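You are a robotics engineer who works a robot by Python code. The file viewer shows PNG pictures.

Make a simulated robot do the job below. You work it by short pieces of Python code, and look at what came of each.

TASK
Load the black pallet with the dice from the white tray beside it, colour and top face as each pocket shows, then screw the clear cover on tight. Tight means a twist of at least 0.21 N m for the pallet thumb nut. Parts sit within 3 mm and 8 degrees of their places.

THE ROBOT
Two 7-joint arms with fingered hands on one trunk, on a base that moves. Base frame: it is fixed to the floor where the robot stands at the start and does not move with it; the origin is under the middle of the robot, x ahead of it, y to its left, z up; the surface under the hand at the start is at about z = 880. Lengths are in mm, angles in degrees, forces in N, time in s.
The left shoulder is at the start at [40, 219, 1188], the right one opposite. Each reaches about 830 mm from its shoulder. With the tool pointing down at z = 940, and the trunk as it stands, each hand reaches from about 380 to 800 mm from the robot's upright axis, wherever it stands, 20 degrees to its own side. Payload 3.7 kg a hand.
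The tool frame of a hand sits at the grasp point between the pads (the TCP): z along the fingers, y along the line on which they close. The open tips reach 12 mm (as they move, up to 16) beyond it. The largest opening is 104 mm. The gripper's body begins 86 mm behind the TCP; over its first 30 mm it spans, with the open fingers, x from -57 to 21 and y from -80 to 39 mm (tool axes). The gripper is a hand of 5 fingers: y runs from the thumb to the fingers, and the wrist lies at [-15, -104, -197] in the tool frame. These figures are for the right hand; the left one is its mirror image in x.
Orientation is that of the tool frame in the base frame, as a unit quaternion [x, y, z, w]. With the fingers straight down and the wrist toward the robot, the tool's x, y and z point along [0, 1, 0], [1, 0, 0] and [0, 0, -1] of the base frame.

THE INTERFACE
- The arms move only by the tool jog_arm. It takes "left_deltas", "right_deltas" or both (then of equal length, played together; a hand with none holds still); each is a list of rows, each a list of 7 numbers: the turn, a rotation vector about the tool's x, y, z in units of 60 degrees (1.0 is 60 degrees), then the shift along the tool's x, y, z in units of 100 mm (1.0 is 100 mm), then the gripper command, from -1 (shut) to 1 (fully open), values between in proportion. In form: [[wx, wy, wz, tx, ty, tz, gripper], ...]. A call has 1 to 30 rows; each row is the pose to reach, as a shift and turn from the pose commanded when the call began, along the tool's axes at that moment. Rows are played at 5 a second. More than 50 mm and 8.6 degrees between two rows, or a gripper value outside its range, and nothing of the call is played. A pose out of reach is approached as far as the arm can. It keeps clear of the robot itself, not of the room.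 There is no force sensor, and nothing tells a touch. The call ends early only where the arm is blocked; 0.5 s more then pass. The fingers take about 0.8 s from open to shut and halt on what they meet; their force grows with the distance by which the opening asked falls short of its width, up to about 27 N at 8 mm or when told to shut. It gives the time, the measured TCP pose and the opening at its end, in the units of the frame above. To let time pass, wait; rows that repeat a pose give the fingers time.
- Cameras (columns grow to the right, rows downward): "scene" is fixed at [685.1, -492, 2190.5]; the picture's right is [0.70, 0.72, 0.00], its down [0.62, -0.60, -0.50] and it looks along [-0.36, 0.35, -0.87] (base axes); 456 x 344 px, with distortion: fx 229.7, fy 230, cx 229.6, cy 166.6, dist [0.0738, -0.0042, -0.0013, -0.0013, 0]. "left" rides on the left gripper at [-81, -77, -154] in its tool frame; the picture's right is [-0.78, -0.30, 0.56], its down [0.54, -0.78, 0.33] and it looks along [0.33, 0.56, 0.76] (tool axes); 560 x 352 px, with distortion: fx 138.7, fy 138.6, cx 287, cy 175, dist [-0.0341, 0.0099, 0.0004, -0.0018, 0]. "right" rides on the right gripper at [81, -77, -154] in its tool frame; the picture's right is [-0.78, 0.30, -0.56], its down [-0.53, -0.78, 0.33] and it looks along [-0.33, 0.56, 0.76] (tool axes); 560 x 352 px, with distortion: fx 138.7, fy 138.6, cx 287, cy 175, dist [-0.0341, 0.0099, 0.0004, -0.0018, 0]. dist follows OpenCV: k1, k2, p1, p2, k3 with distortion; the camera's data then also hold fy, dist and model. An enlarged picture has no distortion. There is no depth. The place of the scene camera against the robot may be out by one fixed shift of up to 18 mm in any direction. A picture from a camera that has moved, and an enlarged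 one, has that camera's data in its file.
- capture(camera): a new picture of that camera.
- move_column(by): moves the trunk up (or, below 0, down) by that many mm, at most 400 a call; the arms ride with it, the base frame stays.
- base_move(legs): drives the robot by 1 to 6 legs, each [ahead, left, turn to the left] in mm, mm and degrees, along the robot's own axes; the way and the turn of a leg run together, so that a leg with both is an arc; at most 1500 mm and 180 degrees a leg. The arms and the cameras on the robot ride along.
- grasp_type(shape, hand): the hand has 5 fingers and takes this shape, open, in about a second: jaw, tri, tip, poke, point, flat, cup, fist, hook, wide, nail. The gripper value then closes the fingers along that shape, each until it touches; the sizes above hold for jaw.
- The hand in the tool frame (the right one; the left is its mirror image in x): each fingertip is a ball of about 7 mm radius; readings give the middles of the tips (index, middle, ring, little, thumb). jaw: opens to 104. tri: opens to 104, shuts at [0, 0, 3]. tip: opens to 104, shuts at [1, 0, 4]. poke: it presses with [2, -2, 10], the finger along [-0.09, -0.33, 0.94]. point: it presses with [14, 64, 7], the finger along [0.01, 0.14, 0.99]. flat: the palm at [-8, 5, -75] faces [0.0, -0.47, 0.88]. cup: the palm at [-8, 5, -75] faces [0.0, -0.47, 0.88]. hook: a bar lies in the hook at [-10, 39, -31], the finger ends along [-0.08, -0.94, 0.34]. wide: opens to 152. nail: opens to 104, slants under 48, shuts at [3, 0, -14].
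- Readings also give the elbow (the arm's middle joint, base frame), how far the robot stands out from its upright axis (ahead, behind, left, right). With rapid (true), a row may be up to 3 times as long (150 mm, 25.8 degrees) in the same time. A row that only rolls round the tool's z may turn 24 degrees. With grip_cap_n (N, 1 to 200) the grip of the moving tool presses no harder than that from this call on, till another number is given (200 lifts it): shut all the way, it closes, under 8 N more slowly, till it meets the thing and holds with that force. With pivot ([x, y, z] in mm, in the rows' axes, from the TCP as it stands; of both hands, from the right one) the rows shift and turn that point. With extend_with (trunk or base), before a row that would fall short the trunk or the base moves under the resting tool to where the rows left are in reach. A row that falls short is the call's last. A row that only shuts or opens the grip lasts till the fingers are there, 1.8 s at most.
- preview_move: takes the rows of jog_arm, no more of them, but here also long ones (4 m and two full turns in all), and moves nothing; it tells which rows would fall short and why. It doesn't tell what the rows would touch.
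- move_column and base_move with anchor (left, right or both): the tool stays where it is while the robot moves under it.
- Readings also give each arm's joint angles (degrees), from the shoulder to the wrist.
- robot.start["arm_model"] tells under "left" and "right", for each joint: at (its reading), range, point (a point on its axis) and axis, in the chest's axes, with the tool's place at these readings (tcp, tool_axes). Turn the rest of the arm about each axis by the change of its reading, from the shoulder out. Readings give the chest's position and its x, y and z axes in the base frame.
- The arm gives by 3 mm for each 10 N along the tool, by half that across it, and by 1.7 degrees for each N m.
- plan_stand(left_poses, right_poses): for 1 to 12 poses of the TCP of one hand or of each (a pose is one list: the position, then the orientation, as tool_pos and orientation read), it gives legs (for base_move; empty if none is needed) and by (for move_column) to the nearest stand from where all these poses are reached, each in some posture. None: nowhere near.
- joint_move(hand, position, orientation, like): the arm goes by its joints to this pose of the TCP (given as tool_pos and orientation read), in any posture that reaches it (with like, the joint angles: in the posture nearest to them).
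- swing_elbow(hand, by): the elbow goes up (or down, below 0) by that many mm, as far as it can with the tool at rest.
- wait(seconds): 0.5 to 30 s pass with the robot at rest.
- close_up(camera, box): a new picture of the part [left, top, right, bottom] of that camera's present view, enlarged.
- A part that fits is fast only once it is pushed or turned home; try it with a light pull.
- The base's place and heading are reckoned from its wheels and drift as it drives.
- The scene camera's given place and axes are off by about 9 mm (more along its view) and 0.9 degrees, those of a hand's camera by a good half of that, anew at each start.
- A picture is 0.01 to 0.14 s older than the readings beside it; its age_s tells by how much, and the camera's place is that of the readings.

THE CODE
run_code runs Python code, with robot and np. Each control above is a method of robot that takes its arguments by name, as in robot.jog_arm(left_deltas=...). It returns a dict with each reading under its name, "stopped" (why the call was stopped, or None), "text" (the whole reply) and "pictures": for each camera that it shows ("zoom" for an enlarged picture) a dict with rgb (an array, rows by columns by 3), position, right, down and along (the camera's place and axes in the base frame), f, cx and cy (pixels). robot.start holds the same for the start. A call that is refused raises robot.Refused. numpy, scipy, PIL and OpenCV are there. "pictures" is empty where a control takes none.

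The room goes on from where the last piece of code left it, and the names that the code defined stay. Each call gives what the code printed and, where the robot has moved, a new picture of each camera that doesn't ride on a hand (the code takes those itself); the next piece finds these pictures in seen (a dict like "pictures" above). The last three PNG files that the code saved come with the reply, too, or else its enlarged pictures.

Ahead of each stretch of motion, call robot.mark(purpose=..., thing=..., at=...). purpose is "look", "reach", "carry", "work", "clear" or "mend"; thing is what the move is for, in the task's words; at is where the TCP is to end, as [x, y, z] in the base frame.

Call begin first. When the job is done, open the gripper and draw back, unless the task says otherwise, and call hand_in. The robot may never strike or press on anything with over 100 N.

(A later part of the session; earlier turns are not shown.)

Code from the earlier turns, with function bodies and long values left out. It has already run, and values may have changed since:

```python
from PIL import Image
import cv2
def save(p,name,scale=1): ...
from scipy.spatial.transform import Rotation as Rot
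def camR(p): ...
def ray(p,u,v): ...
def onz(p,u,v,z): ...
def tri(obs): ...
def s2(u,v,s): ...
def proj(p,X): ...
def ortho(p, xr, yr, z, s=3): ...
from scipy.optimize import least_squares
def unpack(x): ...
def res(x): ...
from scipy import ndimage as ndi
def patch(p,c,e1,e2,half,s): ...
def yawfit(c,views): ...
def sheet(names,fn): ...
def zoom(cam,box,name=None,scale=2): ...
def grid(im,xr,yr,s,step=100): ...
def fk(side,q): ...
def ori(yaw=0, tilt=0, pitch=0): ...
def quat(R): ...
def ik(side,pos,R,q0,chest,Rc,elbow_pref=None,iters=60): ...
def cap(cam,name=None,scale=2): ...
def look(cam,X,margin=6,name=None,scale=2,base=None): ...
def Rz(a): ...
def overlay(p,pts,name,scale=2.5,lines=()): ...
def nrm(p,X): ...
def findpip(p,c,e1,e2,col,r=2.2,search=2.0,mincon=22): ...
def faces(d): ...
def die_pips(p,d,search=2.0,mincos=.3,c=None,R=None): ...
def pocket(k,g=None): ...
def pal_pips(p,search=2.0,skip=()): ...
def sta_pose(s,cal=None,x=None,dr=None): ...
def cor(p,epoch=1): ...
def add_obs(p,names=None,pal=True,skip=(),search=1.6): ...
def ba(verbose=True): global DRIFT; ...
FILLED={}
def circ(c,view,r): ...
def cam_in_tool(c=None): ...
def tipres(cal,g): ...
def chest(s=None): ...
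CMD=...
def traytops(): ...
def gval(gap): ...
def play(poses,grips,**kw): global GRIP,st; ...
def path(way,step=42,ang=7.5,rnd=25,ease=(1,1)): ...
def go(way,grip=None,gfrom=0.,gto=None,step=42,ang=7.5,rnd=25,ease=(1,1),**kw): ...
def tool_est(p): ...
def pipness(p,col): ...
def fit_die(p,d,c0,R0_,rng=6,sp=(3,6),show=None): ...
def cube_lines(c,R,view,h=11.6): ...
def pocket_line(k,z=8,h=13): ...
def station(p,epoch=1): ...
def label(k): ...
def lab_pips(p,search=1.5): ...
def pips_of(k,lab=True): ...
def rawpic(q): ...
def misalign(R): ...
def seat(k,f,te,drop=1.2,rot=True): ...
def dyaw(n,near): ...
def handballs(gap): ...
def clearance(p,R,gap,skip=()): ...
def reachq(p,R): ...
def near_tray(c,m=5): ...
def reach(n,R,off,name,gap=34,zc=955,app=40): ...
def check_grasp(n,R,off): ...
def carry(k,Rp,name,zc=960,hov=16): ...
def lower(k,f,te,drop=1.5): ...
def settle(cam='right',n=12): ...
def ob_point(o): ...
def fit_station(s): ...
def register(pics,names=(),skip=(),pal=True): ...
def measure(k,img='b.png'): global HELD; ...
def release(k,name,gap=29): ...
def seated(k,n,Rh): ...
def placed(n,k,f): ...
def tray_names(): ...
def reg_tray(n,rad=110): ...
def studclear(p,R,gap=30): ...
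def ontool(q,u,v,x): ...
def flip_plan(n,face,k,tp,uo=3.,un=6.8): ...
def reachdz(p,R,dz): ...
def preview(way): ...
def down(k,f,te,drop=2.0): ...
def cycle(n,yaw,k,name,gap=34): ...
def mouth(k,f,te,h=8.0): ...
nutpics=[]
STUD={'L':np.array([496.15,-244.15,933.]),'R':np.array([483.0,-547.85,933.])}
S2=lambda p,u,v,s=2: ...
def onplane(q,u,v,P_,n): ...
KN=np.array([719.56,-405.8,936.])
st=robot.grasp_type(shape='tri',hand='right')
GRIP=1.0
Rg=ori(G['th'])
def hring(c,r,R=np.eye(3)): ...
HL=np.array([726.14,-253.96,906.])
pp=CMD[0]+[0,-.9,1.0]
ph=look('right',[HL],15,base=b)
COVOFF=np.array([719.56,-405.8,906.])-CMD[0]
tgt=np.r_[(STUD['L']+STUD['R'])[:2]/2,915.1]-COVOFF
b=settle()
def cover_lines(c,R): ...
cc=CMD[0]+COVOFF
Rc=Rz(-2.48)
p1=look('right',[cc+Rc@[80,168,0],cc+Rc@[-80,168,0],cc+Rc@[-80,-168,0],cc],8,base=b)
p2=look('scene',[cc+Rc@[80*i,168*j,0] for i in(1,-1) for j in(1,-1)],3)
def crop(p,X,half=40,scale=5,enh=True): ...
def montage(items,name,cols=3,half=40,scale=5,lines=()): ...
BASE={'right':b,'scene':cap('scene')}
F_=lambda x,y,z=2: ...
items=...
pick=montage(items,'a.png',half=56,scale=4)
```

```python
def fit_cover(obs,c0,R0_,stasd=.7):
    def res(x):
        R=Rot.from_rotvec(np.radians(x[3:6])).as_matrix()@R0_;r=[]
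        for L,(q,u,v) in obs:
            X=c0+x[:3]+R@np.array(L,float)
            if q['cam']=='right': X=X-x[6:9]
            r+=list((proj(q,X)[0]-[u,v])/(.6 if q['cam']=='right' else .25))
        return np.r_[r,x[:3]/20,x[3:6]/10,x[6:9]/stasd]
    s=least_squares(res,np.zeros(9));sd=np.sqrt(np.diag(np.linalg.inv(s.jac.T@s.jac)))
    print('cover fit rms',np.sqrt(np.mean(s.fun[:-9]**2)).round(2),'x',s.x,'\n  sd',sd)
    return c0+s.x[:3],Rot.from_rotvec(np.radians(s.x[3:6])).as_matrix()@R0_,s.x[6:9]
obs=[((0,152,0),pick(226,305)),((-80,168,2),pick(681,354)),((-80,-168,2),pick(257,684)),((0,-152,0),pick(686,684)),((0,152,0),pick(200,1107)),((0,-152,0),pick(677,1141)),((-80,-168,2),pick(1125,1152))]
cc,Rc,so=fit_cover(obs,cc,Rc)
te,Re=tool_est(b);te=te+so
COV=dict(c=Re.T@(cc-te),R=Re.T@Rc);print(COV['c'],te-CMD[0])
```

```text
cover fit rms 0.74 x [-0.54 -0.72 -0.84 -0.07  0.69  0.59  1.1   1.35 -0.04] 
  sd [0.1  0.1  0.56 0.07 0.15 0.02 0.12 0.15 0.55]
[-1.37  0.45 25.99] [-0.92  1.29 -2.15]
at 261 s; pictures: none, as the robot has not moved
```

```python
SC=(STUD['L']+STUD['R'])/2;dS=STUD['L']-STUD['R'];RS=Rz(np.degrees(np.arctan2(-dS[0],dS[1])))
def cover_goal(z,te,Re,cc,Rc,gain=1.):
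    Rm=RS@Rc.T;newt=np.r_[SC[:2],z]-Rm@(cc-te)
    return CMD[0]+(newt-te)+(1-gain)*(te-CMD[0])*[1,1,0],Rm@CMD[1]
pp,Rp=cover_goal(940.5,te,Re,cc,Rc,.5)
way=[(np.r_[pp[:2],CMD[0][2]],Rp),(pp,Rp)];print(preview(way),pp)
go(way,step=24,rnd=10);print(st['right_fingertips'])
def cover_look(name='a.png'):
    global BASE,cc,Rc,te,Re,b
    b=settle();BASE={'right':b,'scene':cap('scene')}
    pw=look('right',[label(k) for k in('A0','C0','A3','B3')],10,base=b)
    print('marks',register([pw],list(FILLED.values())),station(pw)['x'])
    te,Re=tool_est(b);cc=te+Re@COV['c'];Rc=Re@COV['R'];print('tool-cmd',te-CMD[0],'cover pred',cc)
    F_=lambda x,y,z=2:cc+Rc@[x,y,z]
    items=[('holeL','right',F_(0,152,0)),('NL','right',F_(-80,168)),('FL','right',F_(80,168)),('NR','right',F_(-80,-168)),('holeR','right',F_(0,-152,0)),
    ('s FL','scene',F_(80,168)),('s holeL','scene',F_(0,152,0)),('s holeR','scene',F_(0,-152,0)),('s FR','scene',F_(80,-168))]
    return montage(items,name,half=56,scale=4)
pick=cover_look();save(b,'b.png',2)
```

```text
(8, 'every row is in reach\nright fingertips at the last pose, as now bent (base frame): [[507.0, -387.0, 964.0], [507.0, -405.0, 964.0], [483.0, -420.0, 1033.0], [481.0, -432.0, 1037.0], [470.0, -394.0, 965.0]]') [ 489.38 -395.26  968.63]
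t=263.8 rows=12 cmd=[ 489.38 -395.26  968.63] err=[-2.18  0.66 -1.13] rot=[ 0.16 -0.05  0.16] gap=20.5 q=[131. 134. -89. 117.  73. -92.   4.] stop=None
[[8.8, 16.1, 4.4], [-8.3, 17.9, 4.5], [-25.3, -2.8, -65.9], [-37.0, -4.5, -70.1], [0.1, -18.3, 1.9]]
marks (101, 0.28) [ 0.02 -0.04  0.07  0.29  0.09  0.81]
tool-cmd [-1.97  0.82 -1.18] cover pred [ 488.13 -395.7   941.47]
at 264 s; pictures: scene, a.png, b.png
```

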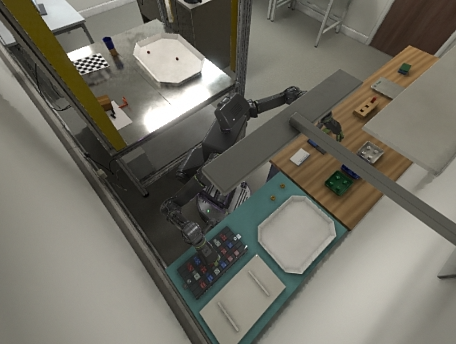

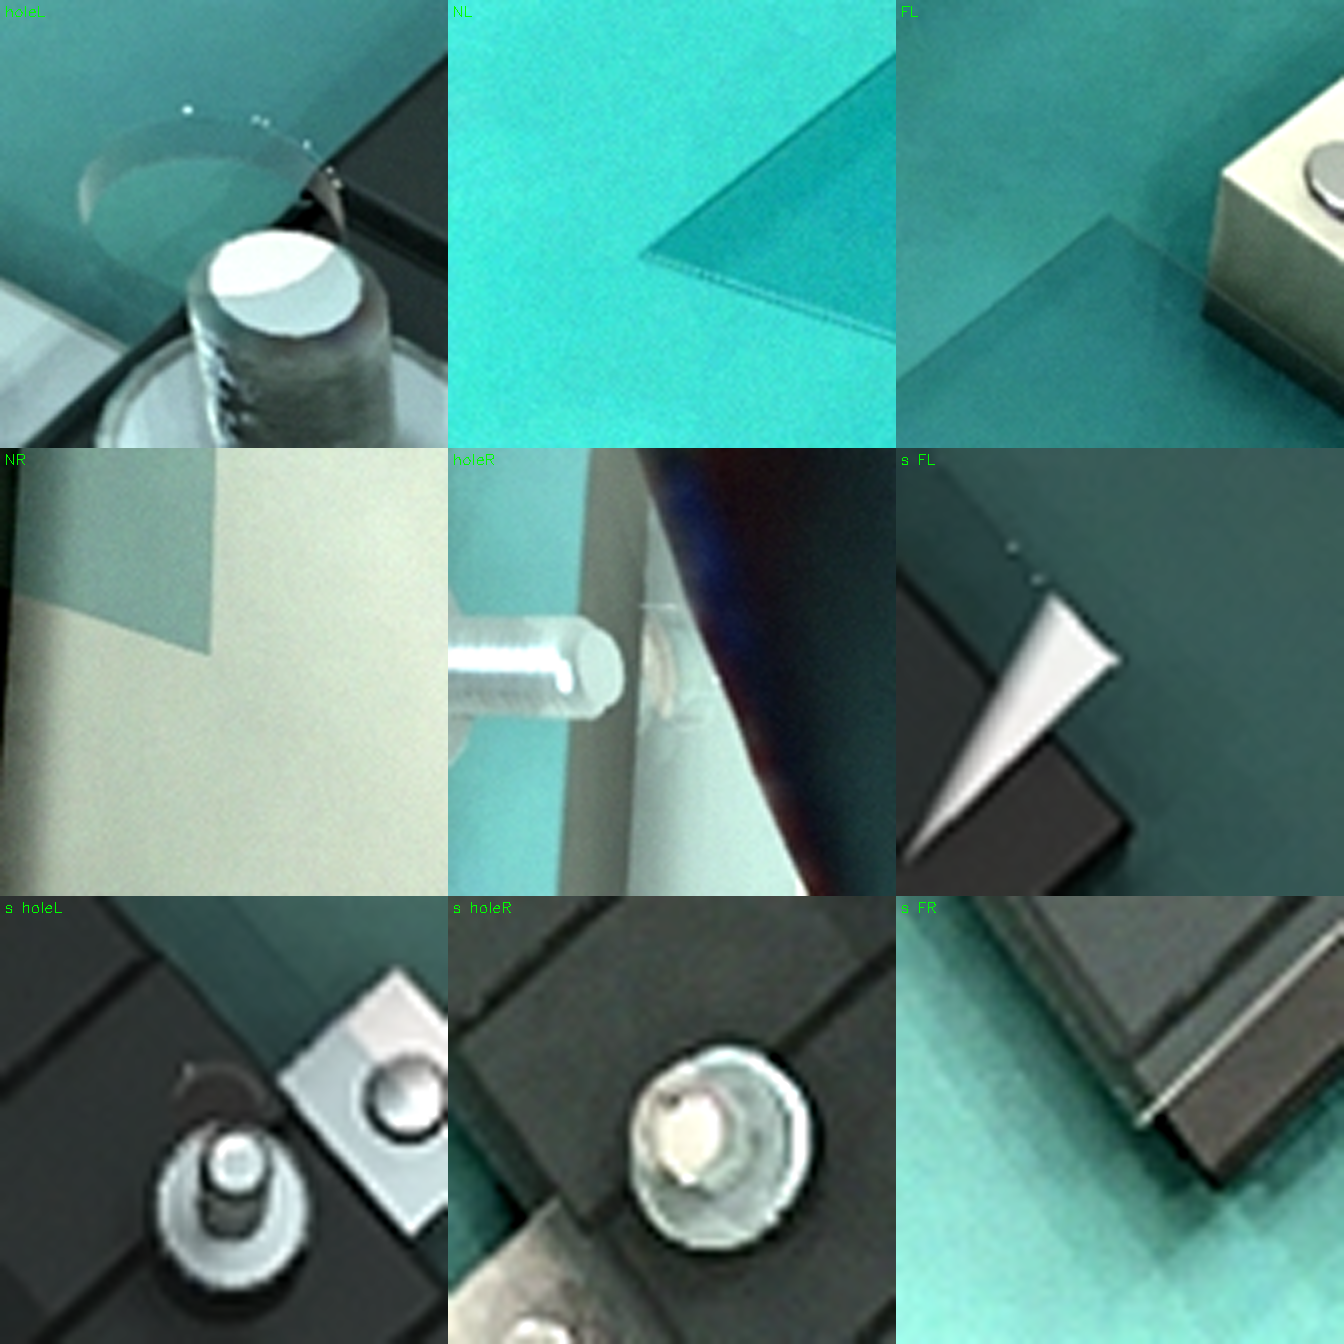

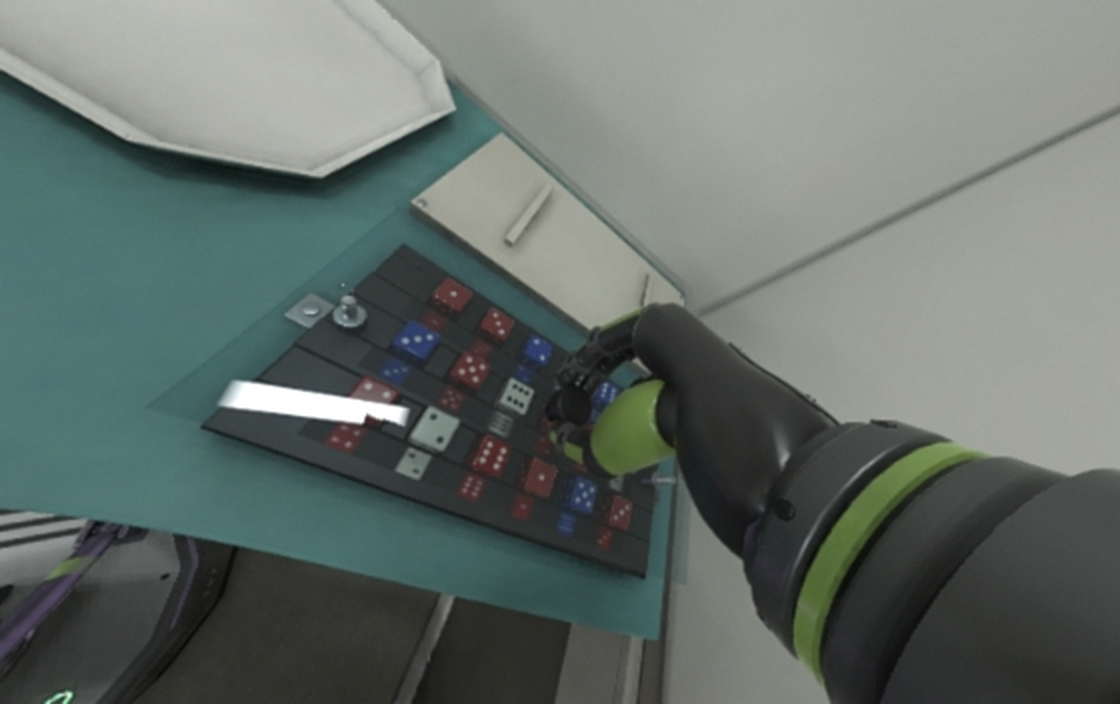

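```python
obs=[((0,152,0),pick(212,226)),((-80,168,2),pick(638,257)),((80,168,2),pick(1110,213)),((-80,-168,2),pick(210,656)),((0,-152,0),pick(662,666)),((80,168,2),pick(1121,660)),((80,-168,2),pick(1141,1124))]
cc,Rc,so=fit_cover(obs,cc,Rc,.15);te=te+so
COV=dict(c=Re.T@(cc-te),R=Re.T@Rc)
def holes():
    for j,k in((1,'L'),(-1,'R')): print(k,'hole-stud',cc+Rc@[0,152*j,-2]-STUD[k])
    print('turn needed',np.degrees(Rot.from_matrix(RS@Rc.T).as_rotvec()))
holes()
print('stud tops seen',onz(*pick(285,283),933)-STUD['L'],onz(*pick(601,668),933)-STUD['R'],onz(*pick(237,1162),933)-STUD['L'])
```

```text
cover fit rms 0.72 x [-0.05  0.24 -0.1   0.48 -0.11  0.3   0.08  0.32  0.  ] 
  sd [0.1  0.11 0.18 0.05 0.09 0.02 0.11 0.11 0.15]
L hole-stud [-3.25  0.63  8.36]
R hole-stud [0.27 0.51 4.38]
turn needed [-0.74  0.25 -0.66]
stud tops seen [ 0.22 -0.05  0.  ] [ 0.05 -0.41  0.  ] [0.03 0.26 0.  ]
at 264 s; pictures: none, as the robot has not moved
```

```python
pp,Rp=cover_goal(937.3,te,Re,cc,Rc,.8)
go([(pp,Rp)],step=3,ang=1)
pick=cover_look()
```

```text
t=264.5 rows=2 cmd=[ 490.63 -395.23  964.55] err=[-0.93 -0.77 -1.55] rot=[ 0.02 -0.03 -0.08] gap=20.5 q=[131. 134. -90. 118.  72. -91.   5.] stop=None
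marks (100, 0.32) [ 0.09  0.03  0.01 -0.12  1.2  -0.78]
tool-cmd [-1.38  0.18 -1.  ] cover pred [ 489.67 -396.8   937.48]
at 265 s; pictures: scene, a.png
```

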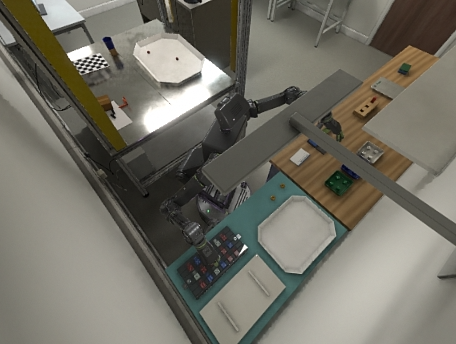

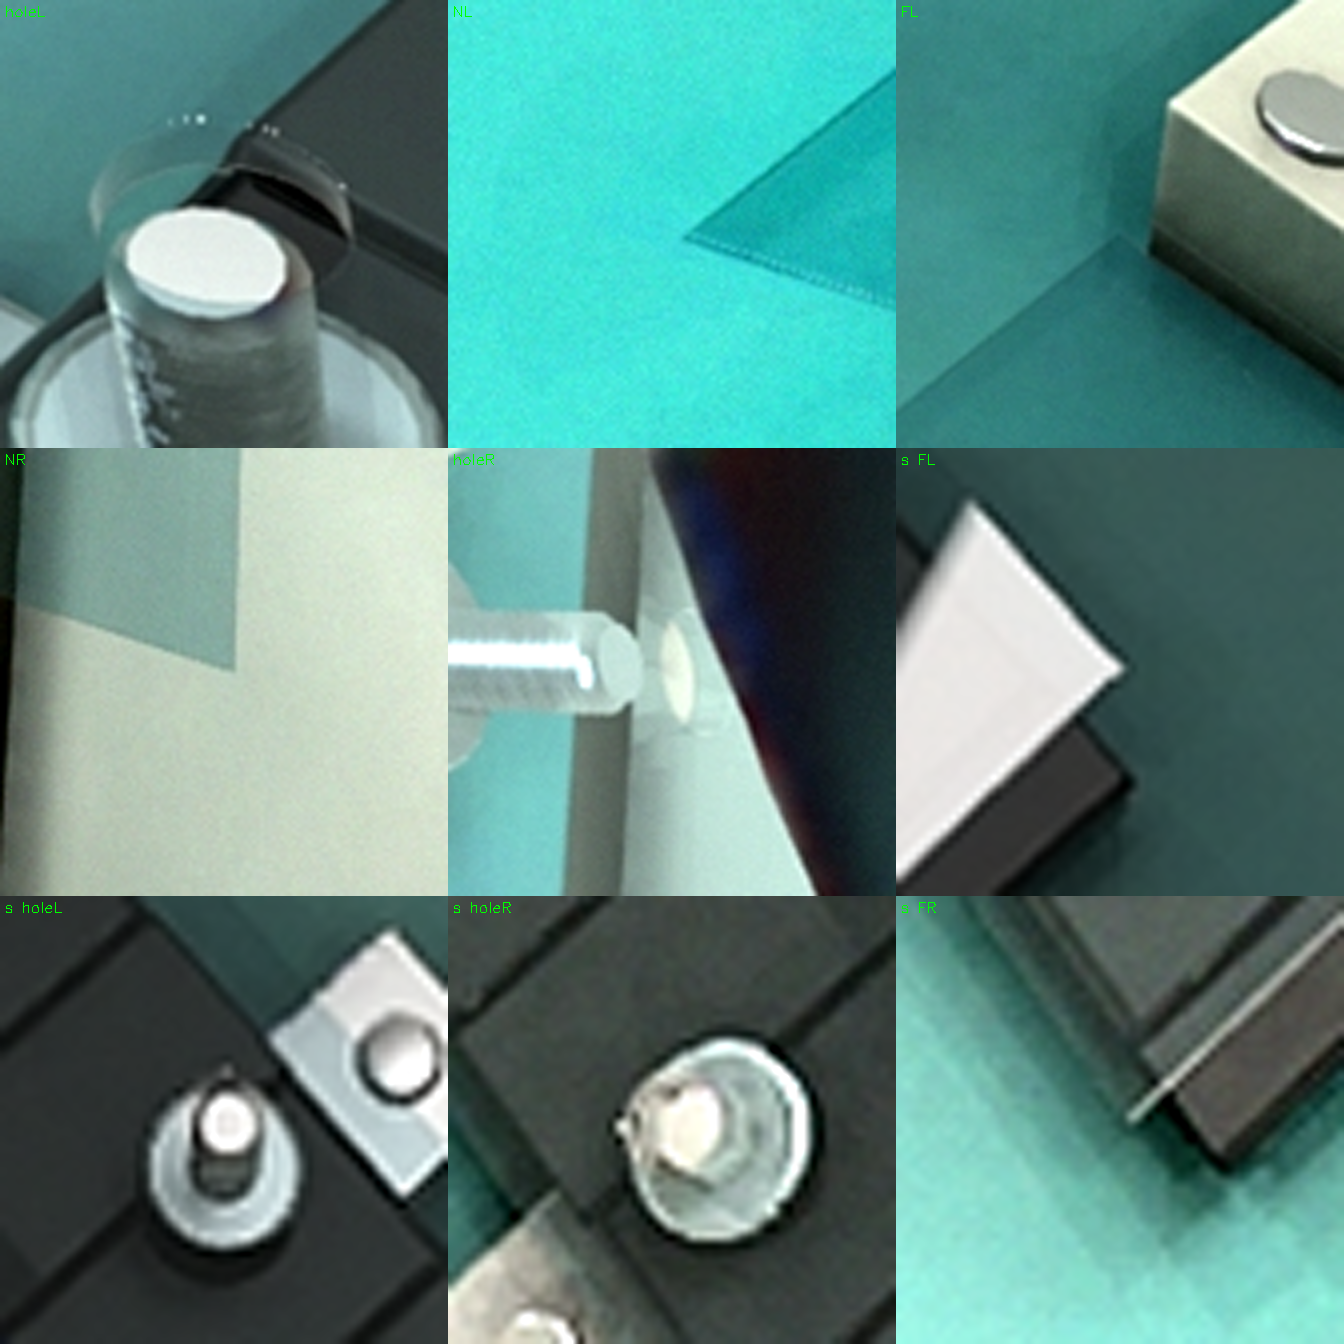

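```python
obs=[((0,152,0),pick(222,233)),((-80,168,2),pick(683,238)),((80,168,2),pick(1121,232)),((-80,-168,2),pick(236,672)),((0,-152,0),pick(678,672)),((80,168,2),pick(1127,668)),((80,-168,2),pick(1129,1121))]
cc,Rc,so=fit_cover(obs,cc,Rc,.15);te=te+so
COV=dict(c=Re.T@(cc-te),R=Re.T@Rc);holes()
errs=[np.linalg.norm((cc+Rc@[0,152*j,-2]-STUD[k])[:2]) for j,k in((1,'L'),(-1,'R'))]
if max(errs)<1.6:
    pp,Rp=cover_goal(928.5,te,Re,cc,Rc,1.)
    go([(np.r_[pp[:2],CMD[0][2]-1.2],Rp),(pp,Rp)],step=2.5,rnd=0,ease=(0,0))
    pick=cover_look()
```

```text
cover fit rms 0.71 x [ 0.07  0.23  0.04 -0.18  0.    0.11  0.04  0.31  0.02] 
  sd [0.1  0.11 0.18 0.05 0.09 0.02 0.11 0.11 0.15]
L hole-stud [ 0.43 -0.58  1.72]
R hole-stud [-0.1  -0.57  3.31]
turn needed [ 0.3  -0.06  0.1 ]
t=266.3 rows=4 cmd=[ 490.43 -394.8   955.54] err=[-1.43  0.   -0.84] rot=[-0.12  0.03 -0.18] gap=20.5 q=[131. 135. -92. 118.  71. -90.   5.] stop=None
marks (99, 0.3) [-0.06 -0.03 -0.05 -1.82  0.72  0.12]
tool-cmd [-0.36 -0.09 -0.99] cover pred [ 490.51 -396.7   928.5 ]
at 266 s; pictures: scene, a.png
```

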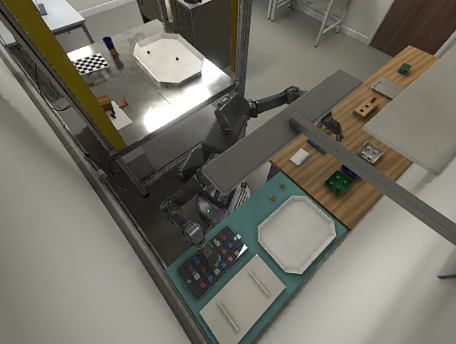

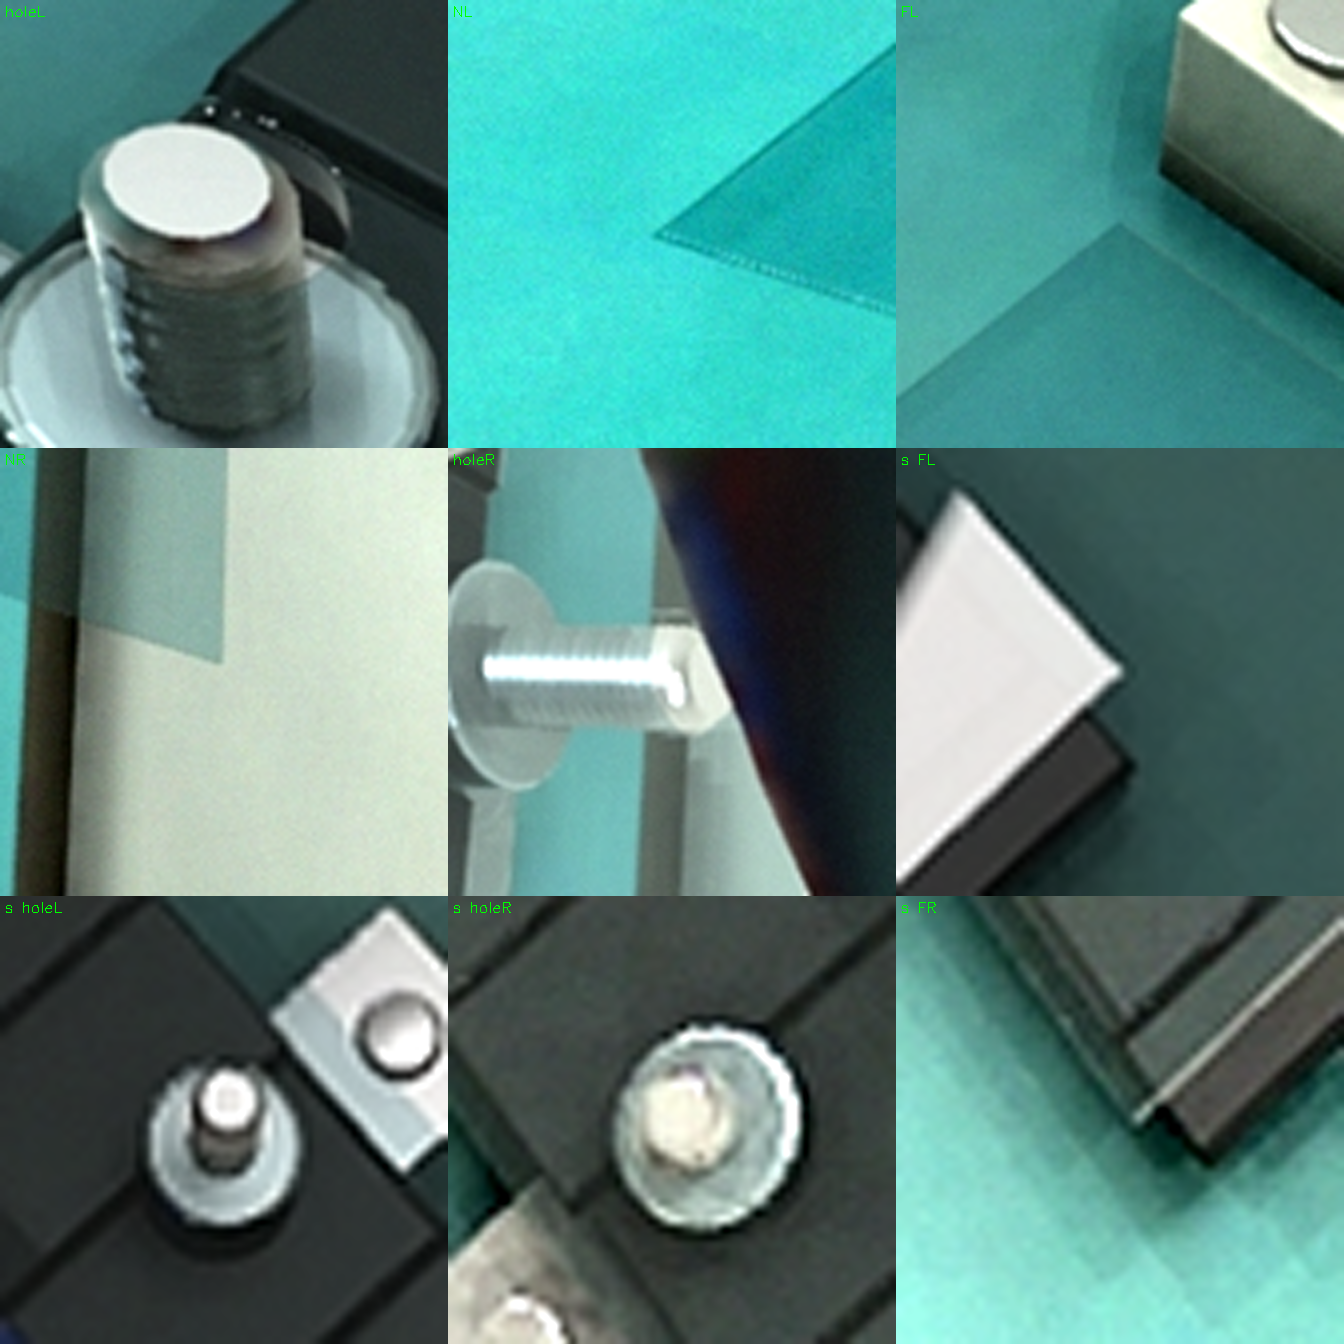

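```python
pp=CMD[0]+[-.7,.4,-13.6]
go([(CMD[0]+[-.7,.4,-3],CMD[1]),(pp,CMD[1])],step=5,rnd=0)
pick=cover_look()
```

```text
t=267.7 rows=5 cmd=[ 489.73 -394.4   941.94] err=[-1.53 -0.3   0.46] rot=[-0.12  0.03 -0.18] gap=20.5 q=[132. 136. -94. 118.  70. -88.   4.] stop=None
marks (87, 0.28) [ 0.02  0.06 -0.02  0.66 -0.61  0.67]
tool-cmd [-0.46  0.14 -0.8 ] cover pred [ 489.75 -396.07  915.1 ]
at 268 s; pictures: scene, a.png
```

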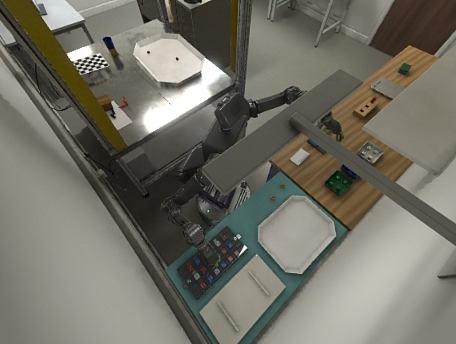

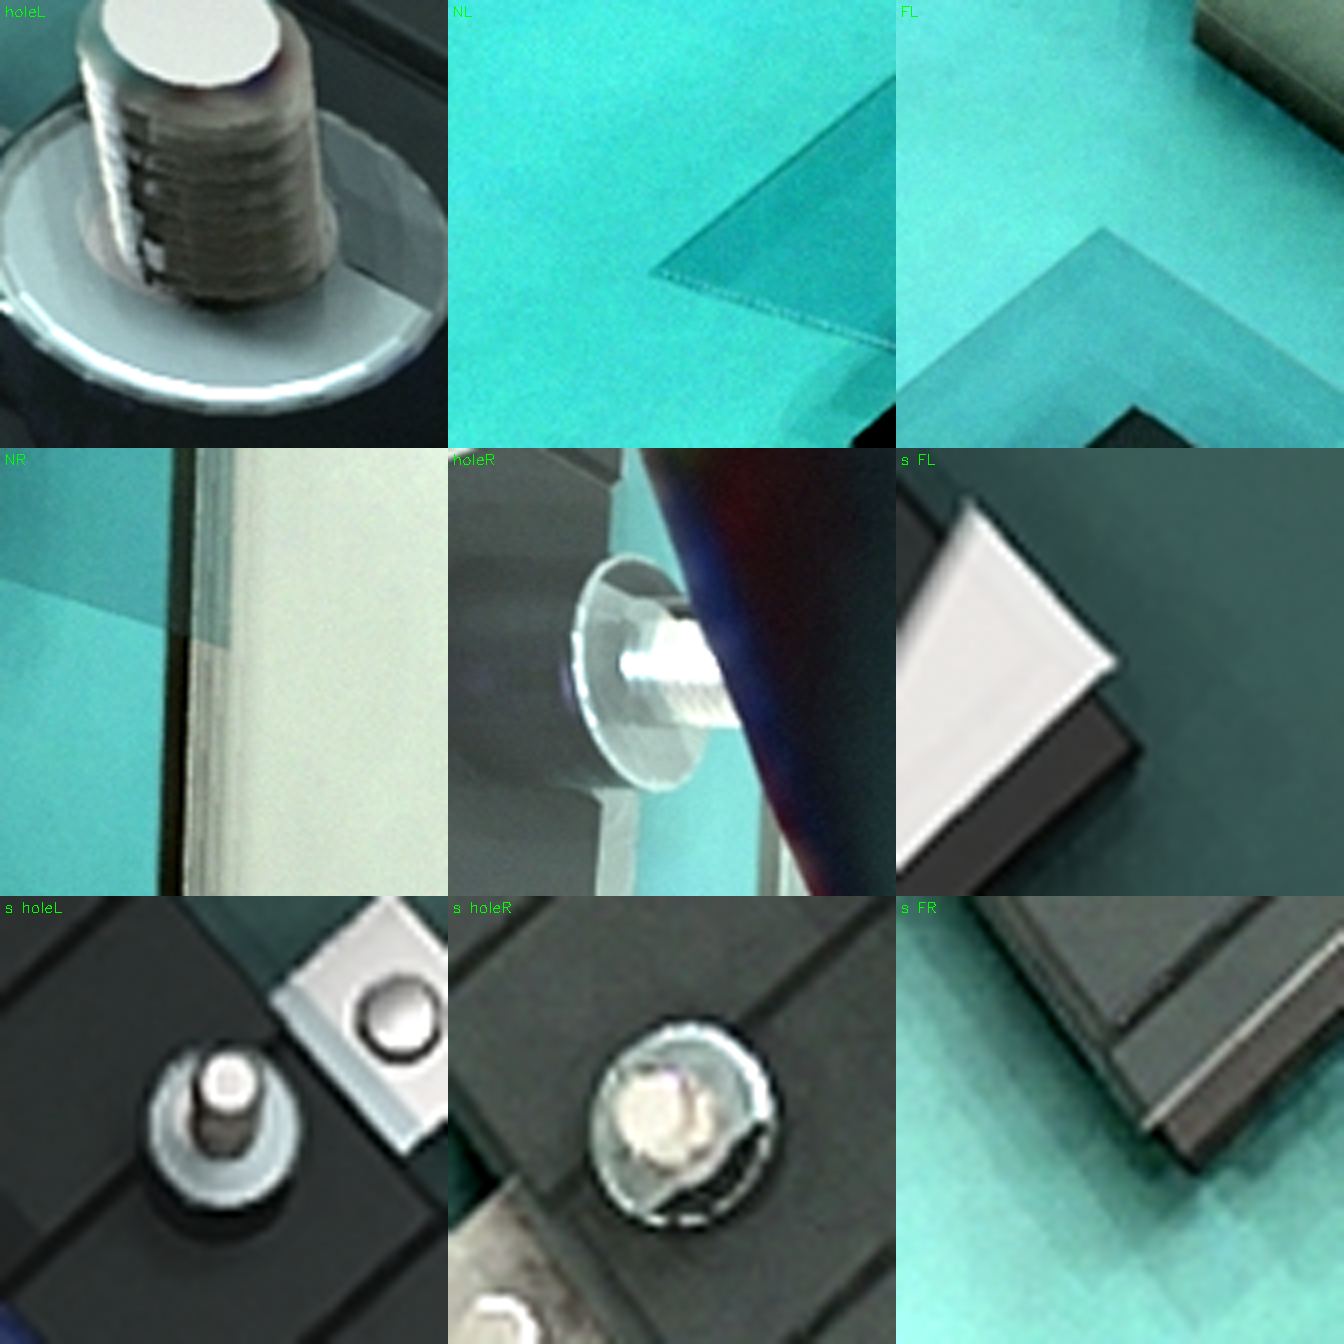

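```python
robot.mark(purpose='clear',thing='clear cover',at=CMD[0].tolist())
play([(CMD[0].copy(),CMD[1])],[gval(44)])
q=cor(nutpics[0]);V=[(572,169),(697,173),(787,225),(822,311),(799,408),(715,499),(592,559),(455,571),(345,519),(303,421),(342,311),(443,218)]
X=np.array([onz(q,*s2(u,v,2),893.9) for u,v in V]);c=X.mean(0);a=np.degrees(np.arctan2(X[:,1]-c[1],X[:,0]-c[0]))
print('nut1',c,np.linalg.norm(X-c,axis=1),np.mod(a,30))
q=cor(nutpics[1]);V=[(529,219),(682,247),(797,307),(852,383),(835,464),(743,523),(598,548),(434,530),(295,464),(229,375),(263,287),(376,232)]
X2=np.array([onz(q,*s2(u,v,2),893.9) for u,v in V]);c2=X2.mean(0);a=np.degrees(np.arctan2(X2[:,1]-c2[1],X2[:,0]-c2[0]))
print('nut2',c2,np.linalg.norm(X2-c2,axis=1),np.mod(a,30))
for (u,v),i in(((665,618),6),((800,591),5),((880,532),4),((508,601),7)):
    o,d=ray(q,*s2(u,v,2));t=(X2[i,:2]-o[:2])@d[:2]/(d[:2]@d[:2]);print('body bottom',o+t*d-X2[i]*[1,1,0])
def sweep(p,yaws,dz):
    c,Rc_=chest();q0=np.array(st['right_joint angles'])
    for y in yaws:
        q,e,pts=ik('right',p,ori(y),q0,c+[0,0,dz],Rc_);print('  ',y,np.round(q),round(e,1),np.round(pts[3]),np.round(pts[5]))
for k in 'LR':
    for dz in(0,72):
        print(k,dz);sweep(np.r_[STUD[k][:2],940],(120,90,60,20,-30,-60,-90,-120,-150) if k=='L' else (20,0,-60,-90,-120,-150,-170),dz)
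```

```text
t=269.2 rows=1 cmd=[ 489.73 -394.4   941.94] err=[-1.73 -0.5   0.16] rot=[-0.12  0.03 -0.02] gap=44.3 q=[132. 136. -94. 118.  70. -88.   4.] stop=None
nut1 [482.56  91.95 893.9 ] [14.06 14.02 13.94 13.86 13.95 13.82 13.81 13.94 13.91 13.97 13.9  13.96] [15.63 15.45 14.94 14.41 15.08 15.22 15.7  15.96 15.33 15.07 15.63 15.36]
nut2 [470.37 196.05 893.9 ] [13.85 13.91 13.94 13.97 14.03 13.94 13.94 14.04 13.87 13.96 13.94 13.89] [24.07 23.97 24.13 24.67 23.51 23.51 23.66 24.31 23.79 23.85 23.29 23.75]
body bottom [  0.11   0.03 883.68]
body bottom [  0.21   0.04 883.79]
body bottom [  0.     0.   884.12]
body bottom [ -0.01  -0.   884.15]
L 0
   120 [ 75. 101. -74.  97. 130. -96. -97.] 0.0 [ 281. -414. 1132.] [ 561. -327. 1137.]
   90 [ 88. 110. -85. 105. 127. -81. -73.] 0.0 [ 229. -426. 1120.] [ 511. -349. 1137.]
   60 [ 93. 120. -88. 116. 115. -67. -43.] 0.0 [ 178. -429. 1108.] [ 457. -342. 1137.]
   20 [ 86. 126. -83. 132.  87. -55.  13.] 0.0 [ 141. -425. 1131.] [ 403. -294. 1137.]
   -30 [ 63. 117. -65. 143.  60. -78.  89.] 1.9 [ 205. -421. 1182.] [ 399. -205. 1137.]
   -60 [  39.  107.  -41.  140.   67. -100.  122.] 0.0 [ 279. -407. 1186.] [ 431. -161. 1137.]
   -90 [  83.   90.  -77.  130.   75. -114.  147.] 117.7 [ 336. -392. 1118.] [ 480. -138. 1143.]
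   -120 [ 114.   85. -110.  118.   91. -114.  171.] 145.4 [ 359. -378. 1130.] [ 534. -142. 1146.]
   -150 [ 120.   84. -116.  109.  104. -114.  171.] 229.5 [ 361. -377. 1134.] [ 568. -169. 1148.]
L 72
   120 [  72.  100.  -85.   97.  128.  -85. -104.] 0.0 [ 288. -412. 1200.] [ 561. -327. 1137.]
   90 [ 85. 109. -96. 105. 126. -70. -81.] 0.0 [ 233. -425. 1193.] [ 511. -349. 1137.]
   60 [ 87. 119. -98. 116. 115. -52. -51.] 0.0 [ 182. -429. 1192.] [ 457. -342. 1137.]
   20 [ 67. 124. -90. 132.  73. -32.  22.] 0.0 [ 165. -422. 1251.] [ 403. -294. 1137.]
   -30 [ 60. 113. -81. 142.  42. -72. 100.] 0.0 [ 230. -421. 1242.] [ 398. -205. 1137.]
   -60 [ 55. 100. -71. 139.  52. -98. 127.] 0.0 [ 294. -409. 1213.] [ 431. -161. 1137.]
   -90 [  69.   90.  -80.  129.   66. -114.  152.] 5.7 [ 337. -391. 1183.] [ 481. -140. 1137.]
   -120 [  86.   85.  -96.  117.   83. -114.  171.] 54.7 [ 360. -377. 1183.] [ 535. -145. 1138.]
   -150 [  96.   84. -105.  107.   98. -114.  171.] 159.4 [ 363. -376. 1188.] [ 575. -179. 1140.]
R 0
   20 [104. 123. -85.  68. 105. -80. -52.] 0.0 [ 160. -425. 1078.] [ 390. -598. 1137.]
   0 [104. 129. -86.  81.  95. -70. -27.] 0.0 [ 130. -421. 1074.] [ 379. -563. 1137.]
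   -60 [ 80. 129. -84. 100.  64. -67.  63.] 0.0 [ 128. -421. 1151.] [ 418. -465. 1137.]
   -90 [ 58. 123. -75.  97.  68. -78.  97.] 0.0 [ 183. -416. 1204.] [ 468. -443. 1137.]
   -120 [ 32. 118. -61.  85.  84. -86. 121.] 0.0 [ 250. -400. 1233.] [ 522. -450. 1137.]
   -150 [ 12. 112. -47.  67.  99. -97. 136.] 0.0 [ 302. -387. 1223.] [ 566. -483. 1137.]
   -170 [  44.   96.  -49.   52.   76. -114.  146.] 65.6 [ 313. -402. 1140.] [ 584. -515. 1139.]
R 72
   20 [113. 126. -98.  67. 104. -73. -57.] 0.0 [ 157. -420. 1120.] [ 390. -598. 1137.]
   0 [107. 131. -99.  80.  96. -59. -31.] 0.0 [ 124. -417. 1130.] [ 379. -563. 1137.]
   -60 [ 75. 127. -96.  99.  59. -54.  73.] 0.0 [ 143. -423. 1232.] [ 418. -465. 1137.]
   -90 [ 63. 118. -89.  96.  61. -72. 104.] 0.0 [ 197. -423. 1248.] [ 468. -443. 1137.]
   -120 [ 49. 110. -77.  84.  74. -86. 125.] 0.0 [ 253. -416. 1250.] [ 522. -450. 1137.]
   -150 [  44.  101.  -68.   66.   83. -100.  140.] 0.0 [ 296. -408. 1223.] [ 566. -483. 1137.]
   -170 [  56.   94.  -73.   51.   84. -110.  149.] 0.0 [ 319. -400. 1194.] [ 583. -515. 1137.]
at 269 s; pictures: scene
```

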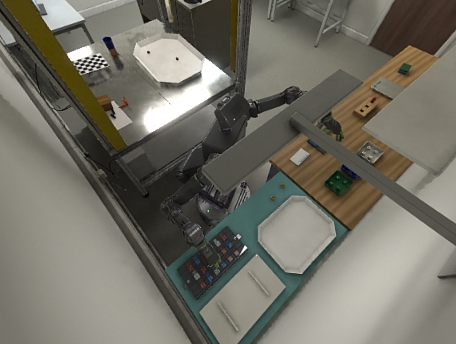

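```python
NUT={'1':np.array([482.45,91.93,894.1]),'2':np.array([470.25,196.0,894.1])}
robot.mark(purpose='clear',thing='clear cover',at=(CMD[0]+[0,0,72]).tolist())
st=robot.move_column(by=72);CMD[0]=CMD[0]+[0,0,72];print(np.array(st['right_tool_pos'])-CMD[0])
b=settle();pw=look('right',[label(k) for k in('A0','C0','A3','B3')],10,base=b);print(register([pw],list(FILLED.values())))
te,Re=tool_est(b);print(te-CMD[0],np.degrees(Rot.from_matrix(Re@CMD[1].T).as_rotvec()))
zoom('scene',[174,228,252,302],'b.png',2.5)
Rg=ori(60.3);gp=NUT['1']+[0,0,0.2]-Rg@[0,-.3,0]
way=[(np.r_[gp[:2],965],Rg),(gp+[0,0,16],Rg)];print(preview(way))
```

```text
[-0.33  0.   -1.54]
(105, 0.3)
[ 0.25  0.3  -1.84] [-0.19  0.15 -0.07]
(15, 'right hand would fall short: row 8, 9 (row 8: joint 4 at its end (1 is at the shoulder); short by 11.0 mm and 1.0 degrees; another posture of the arm reaches the last pose; with extend_with the robot looks for a place from which the rows are in reach)\nright fingertips at the last pose, as now bent (base frame): [[488.0, 122.0, 906.0], [504.0, 114.0, 906.0], [500.0, 74.0, 965.0], [509.0, 66.0, 972.0], [467.0, 66.0, 907.0]]')
at 271 s; pictures: scene, b.png
```

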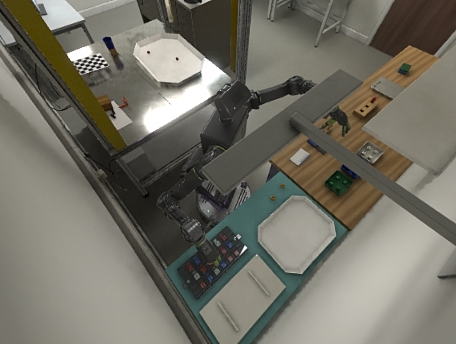

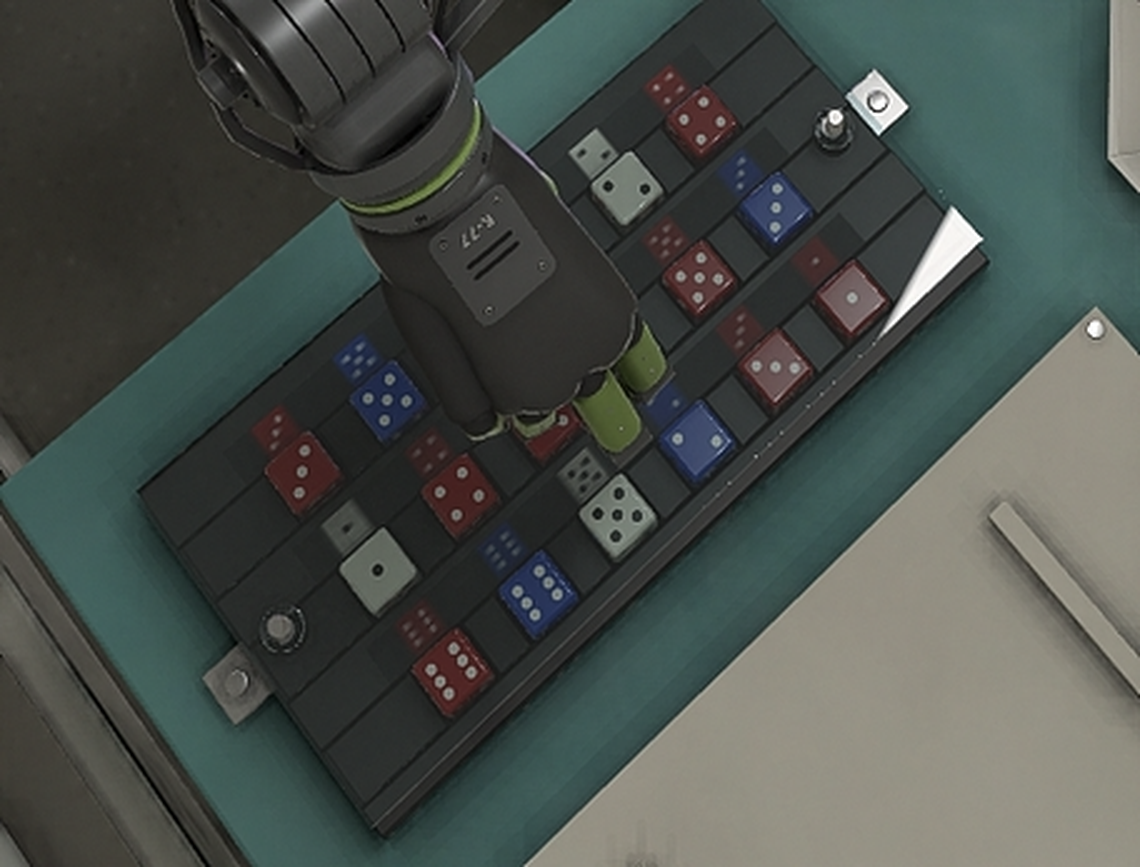

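```python
CMD[0]=CMD[0]+[0,.2,-1.2]
Rg=ori(90.3);gp=NUT['1']+[0,0,0.2]-Rg@[0,-.3,0]
way=[(np.array([525,-150,990.]),ori(50)),(np.r_[gp[:2],955],Rg),(gp+[0,0,16],Rg)];pv=preview(way);print(pv)
assert 'every row' in pv[1]
robot.mark(purpose='reach',thing='first thumb nut',at=gp.tolist())
go(way,grip=gval(40),gto=1.5)
def nut_lines(c,R,h=10):
    t=np.radians(np.arange(13)*30.+15)[:,None];ring=14*(np.cos(t)*R[:,0]+np.sin(t)*R[:,1])
    return [c+ring-.3*R[:,2],c+ring-h*R[:,2],hring(c,4.2,R)]
b=settle();pn=look('right',[NUT['1']],22,base=b);overlay(cor(pn),[NUT['1']],'a.png',2,nut_lines(NUT['1'],Rz(.3)))
print(tool_est(b)[0]-CMD[0],st['right_fingertips'])
```

```text
(16, 'every row is in reach\nright fingertips at the last pose, as now bent (base frame): [[472.0, 121.0, 907.0], [490.0, 122.0, 907.0], [507.0, 85.0, 966.0], [519.0, 83.0, 973.0], [482.0, 62.0, 908.0]]')
t=274.3 rows=16 cmd=[482.45  92.23 910.3 ] err=[0.35 0.57 1.5 ] rot=[ 0.11  0.   -0.19] gap=40.6 q=[ 105.   60. -124.  122.   90.  -31.   -8.] stop=None
[-0.13  1.16  1.55] [[8.4, 27.9, 3.9], [-8.4, 27.5, 3.2], [-25.6, -7.0, -55.4], [-36.7, -8.8, -61.9], [0.2, -28.2, 3.4]]
at 274 s; pictures: scene, a.png
```

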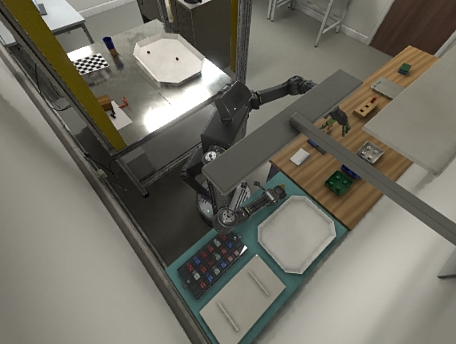

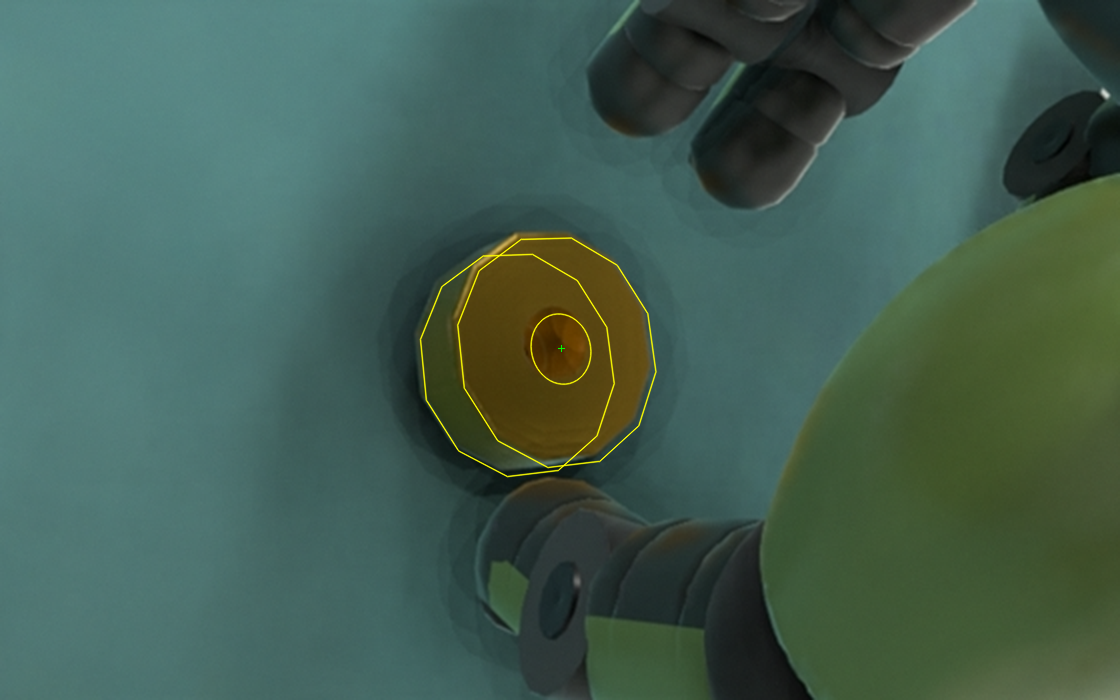

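```python
lib7=r'''
NR_=13.35
def fit_nut(q,c0,R0_,sp=(2,3,8),rng=(2.2,1.2,.7,.5),verbose=True):
    """top face of the 12-sided nut: centre c, axes R (x is a flat's normal)"""
    im=ndi.gaussian_filter(q['rgb'].astype(float),(.8,.8,0));g=im[...,0]-im[...,2]
    x=np.zeros(6)
    pose=lambda x:(c0+x[:3],Rot.from_rotvec(np.radians(x[3:])).as_matrix()@R0_)
    for rg in rng:
        c,R=pose(x);obs=[];ss=np.arange(-rg-.5,rg+.51,.05)
        for k in range(12):
            a=np.radians(30*k);n=np.array([np.cos(a),np.sin(a),0]);t=np.array([-n[1],n[0],0])
            for u in(-2.4,-1.2,0,1.2,2.4):
                X=c+((NR_+ss)[:,None]*n+u*t+[0,0,-.25])@R.T
                pr=ndi.map_coordinates(g,proj(q,X)[:,::-1].T,order=1,mode='nearest');d=-np.gradient(ndi.gaussian_filter1d(pr,2),ss)
                d[:10]=-1e9;d[-10:]=-1e9;i=int(np.argmax(d))
                if d[i]>25 and 10<i<len(ss)-11: obs.append((n,X[i]))
        if len(obs)<15: print('nut: few edges',len(obs));return None
        N=np.array([o[0] for o in obs]);D=np.array([o[1] for o in obs])-q['position']
        def res(x):
            c,R=pose(x);c=c-.25*R[:,2];tt=((c-q['position'])@R[:,2])/(D@R[:,2]);L=(q['position']+D*tt[:,None]-c)@R
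            return np.r_[((L*N).sum(1)-NR_)/.08,x[:3]/sp[0],x[3:5]/sp[1],x[5]/sp[2]]
        s=least_squares(res,x,loss='cauchy',f_scale=1.5);x=s.x
    sd=np.sqrt(np.diag(np.linalg.inv(s.jac.T@s.jac)))
    if verbose: print(f'nut fit: edges {len(obs)} inl {(np.abs(s.fun[:-6])<2).sum()} x {x} sd {sd}')
    return pose(x)
'''
exec(lib7)
print(fit_nut(cor(nutpics[0]),NUT['1'],Rz(.3))[0],fit_nut(cor(nutpics[1]),NUT['2'],Rz(8.9))[0])
f=fit_nut(cor(pn),NUT['1'],Rz(.3));te,Re=tool_est(b);print('nut in tool',Re.T@(f[0]-te))
```

```text
nut fit: edges 60 inl 60 x [ 0.2  -0.03  2.08 -1.3  -0.18  0.38] sd [0.02 0.02 0.22 0.81 0.8  0.36]
nut fit: edges 60 inl 60 x [ 0.41 -1.45  2.15 -0.37 -0.06  0.17] sd [0.05 0.19 0.26 0.19 0.2  0.41]
[482.65  91.9  896.18] [470.66 194.55 896.25]
nut fit: edges 60 inl 60 x [-2.25 -0.78  2.73 -0.51  0.07 -0.06] sd [0.13 0.12 0.28 0.22 0.25 0.41]
nut in tool [ 2.09 -2.28 15.02]
at 274 s; pictures: none, as the robot has not moved
```

```python
NR_=13.53
print(fit_nut(cor(nutpics[0]),NUT['1'],Rz(.3))[0],fit_nut(cor(nutpics[1]),NUT['2'],Rz(8.9))[0])
f=fit_nut(cor(pn),NUT['1'],Rz(.3));L_=Re.T@(f[0]-te);print('nut in tool',L_)
pp=CMD[0]+Rg@(L_-[0,-.2,0.1])
go([(pp,Rg)],step=8)
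def nut_in_tool(c0,R0_,img=None,**kw):
    global b,te,Re
    b=settle();te,Re=tool_est(b);pn=look('right',[te+Re@c0],22,base=b);q=cor(pn)
    f=fit_nut(q,te+Re@c0,Re@R0_,**kw)
    if img: overlay(q,[],img,2,nut_lines(*f)[:1] if f else [])
    return Re.T@(f[0]-te),Re.T@f[1]
NH=nut_in_tool(np.array([0,-.2,0.1]),Rg.T@Rz(.3));print(NH[0],st['right_fingertips'])
assert np.abs(NH[0]).max()<2.5
play([(CMD[0].copy(),CMD[1])],[-1],grip_cap_n=12)
NH=nut_in_tool(*NH,img='a.png');print(NH[0],NH[1][:,2],st['right_fingertips'])
```

```text
nut fit: edges 60 inl 60 x [ 0.01  0.2  -0.08 -1.53 -0.42  0.28] sd [0.02 0.02 0.22 0.76 0.75 0.36]
nut fit: edges 60 inl 60 x [ 0.07  0.1   0.   -0.45 -0.05  0.32] sd [0.05 0.19 0.27 0.19 0.19 0.41]
[482.46  92.13 894.02] [470.32 196.1  894.1 ]
nut fit: edges 60 inl 60 x [-1.16  0.22  0.37 -0.54  0.02 -0.1 ] sd [0.13 0.12 0.28 0.22 0.25 0.41]
nut in tool [ 0.99 -1.29 17.37]
t=276.2 rows=4 cmd=[481.46  91.14 893.03] err=[-0.46 -0.84  1.17] rot=[ 0.23  0.   -0.19] gap=40.6 q=[ 102.   60. -125.  122.   87.  -29.   -7.] stop=None
nut fit: edges 59 inl 58 x [ 0.47  1.45  1.24 -0.63  0.3   0.38] sd [0.13 0.12 0.24 0.2  0.22 0.42]
[-0.47  1.25 -1.14] [[8.4, 27.9, 3.9], [-8.4, 27.5, 3.2], [-25.6, -7.0, -55.4], [-36.7, -8.8, -61.9], [0.2, -28.2, 3.4]]
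t=277.5 rows=1 cmd=[481.46  91.14 893.03] err=[-0.46 -0.64  1.27] rot=[ 0.23  0.   -0.19] gap=22.7 q=[ 102.   60. -125.  122.   87.  -29.   -7.] stop=None
nut fit: edges 50 inl 50 x [ 0.26 -2.14 -0.54 -0.5  -0.69 -1.05] sd [0.13 0.12 0.25 0.26 0.22 0.46]
[-0.73 -0.89 -0.6 ] [ 0.01  0.02 -1.  ] [[9.0, 16.2, 4.3], [-9.1, 17.9, 3.8], [-25.6, -7.0, -55.4], [-36.7, -8.8, -61.9], [0.5, -22.4, 3.0]]
at 278 s; pictures: scene, a.png
```

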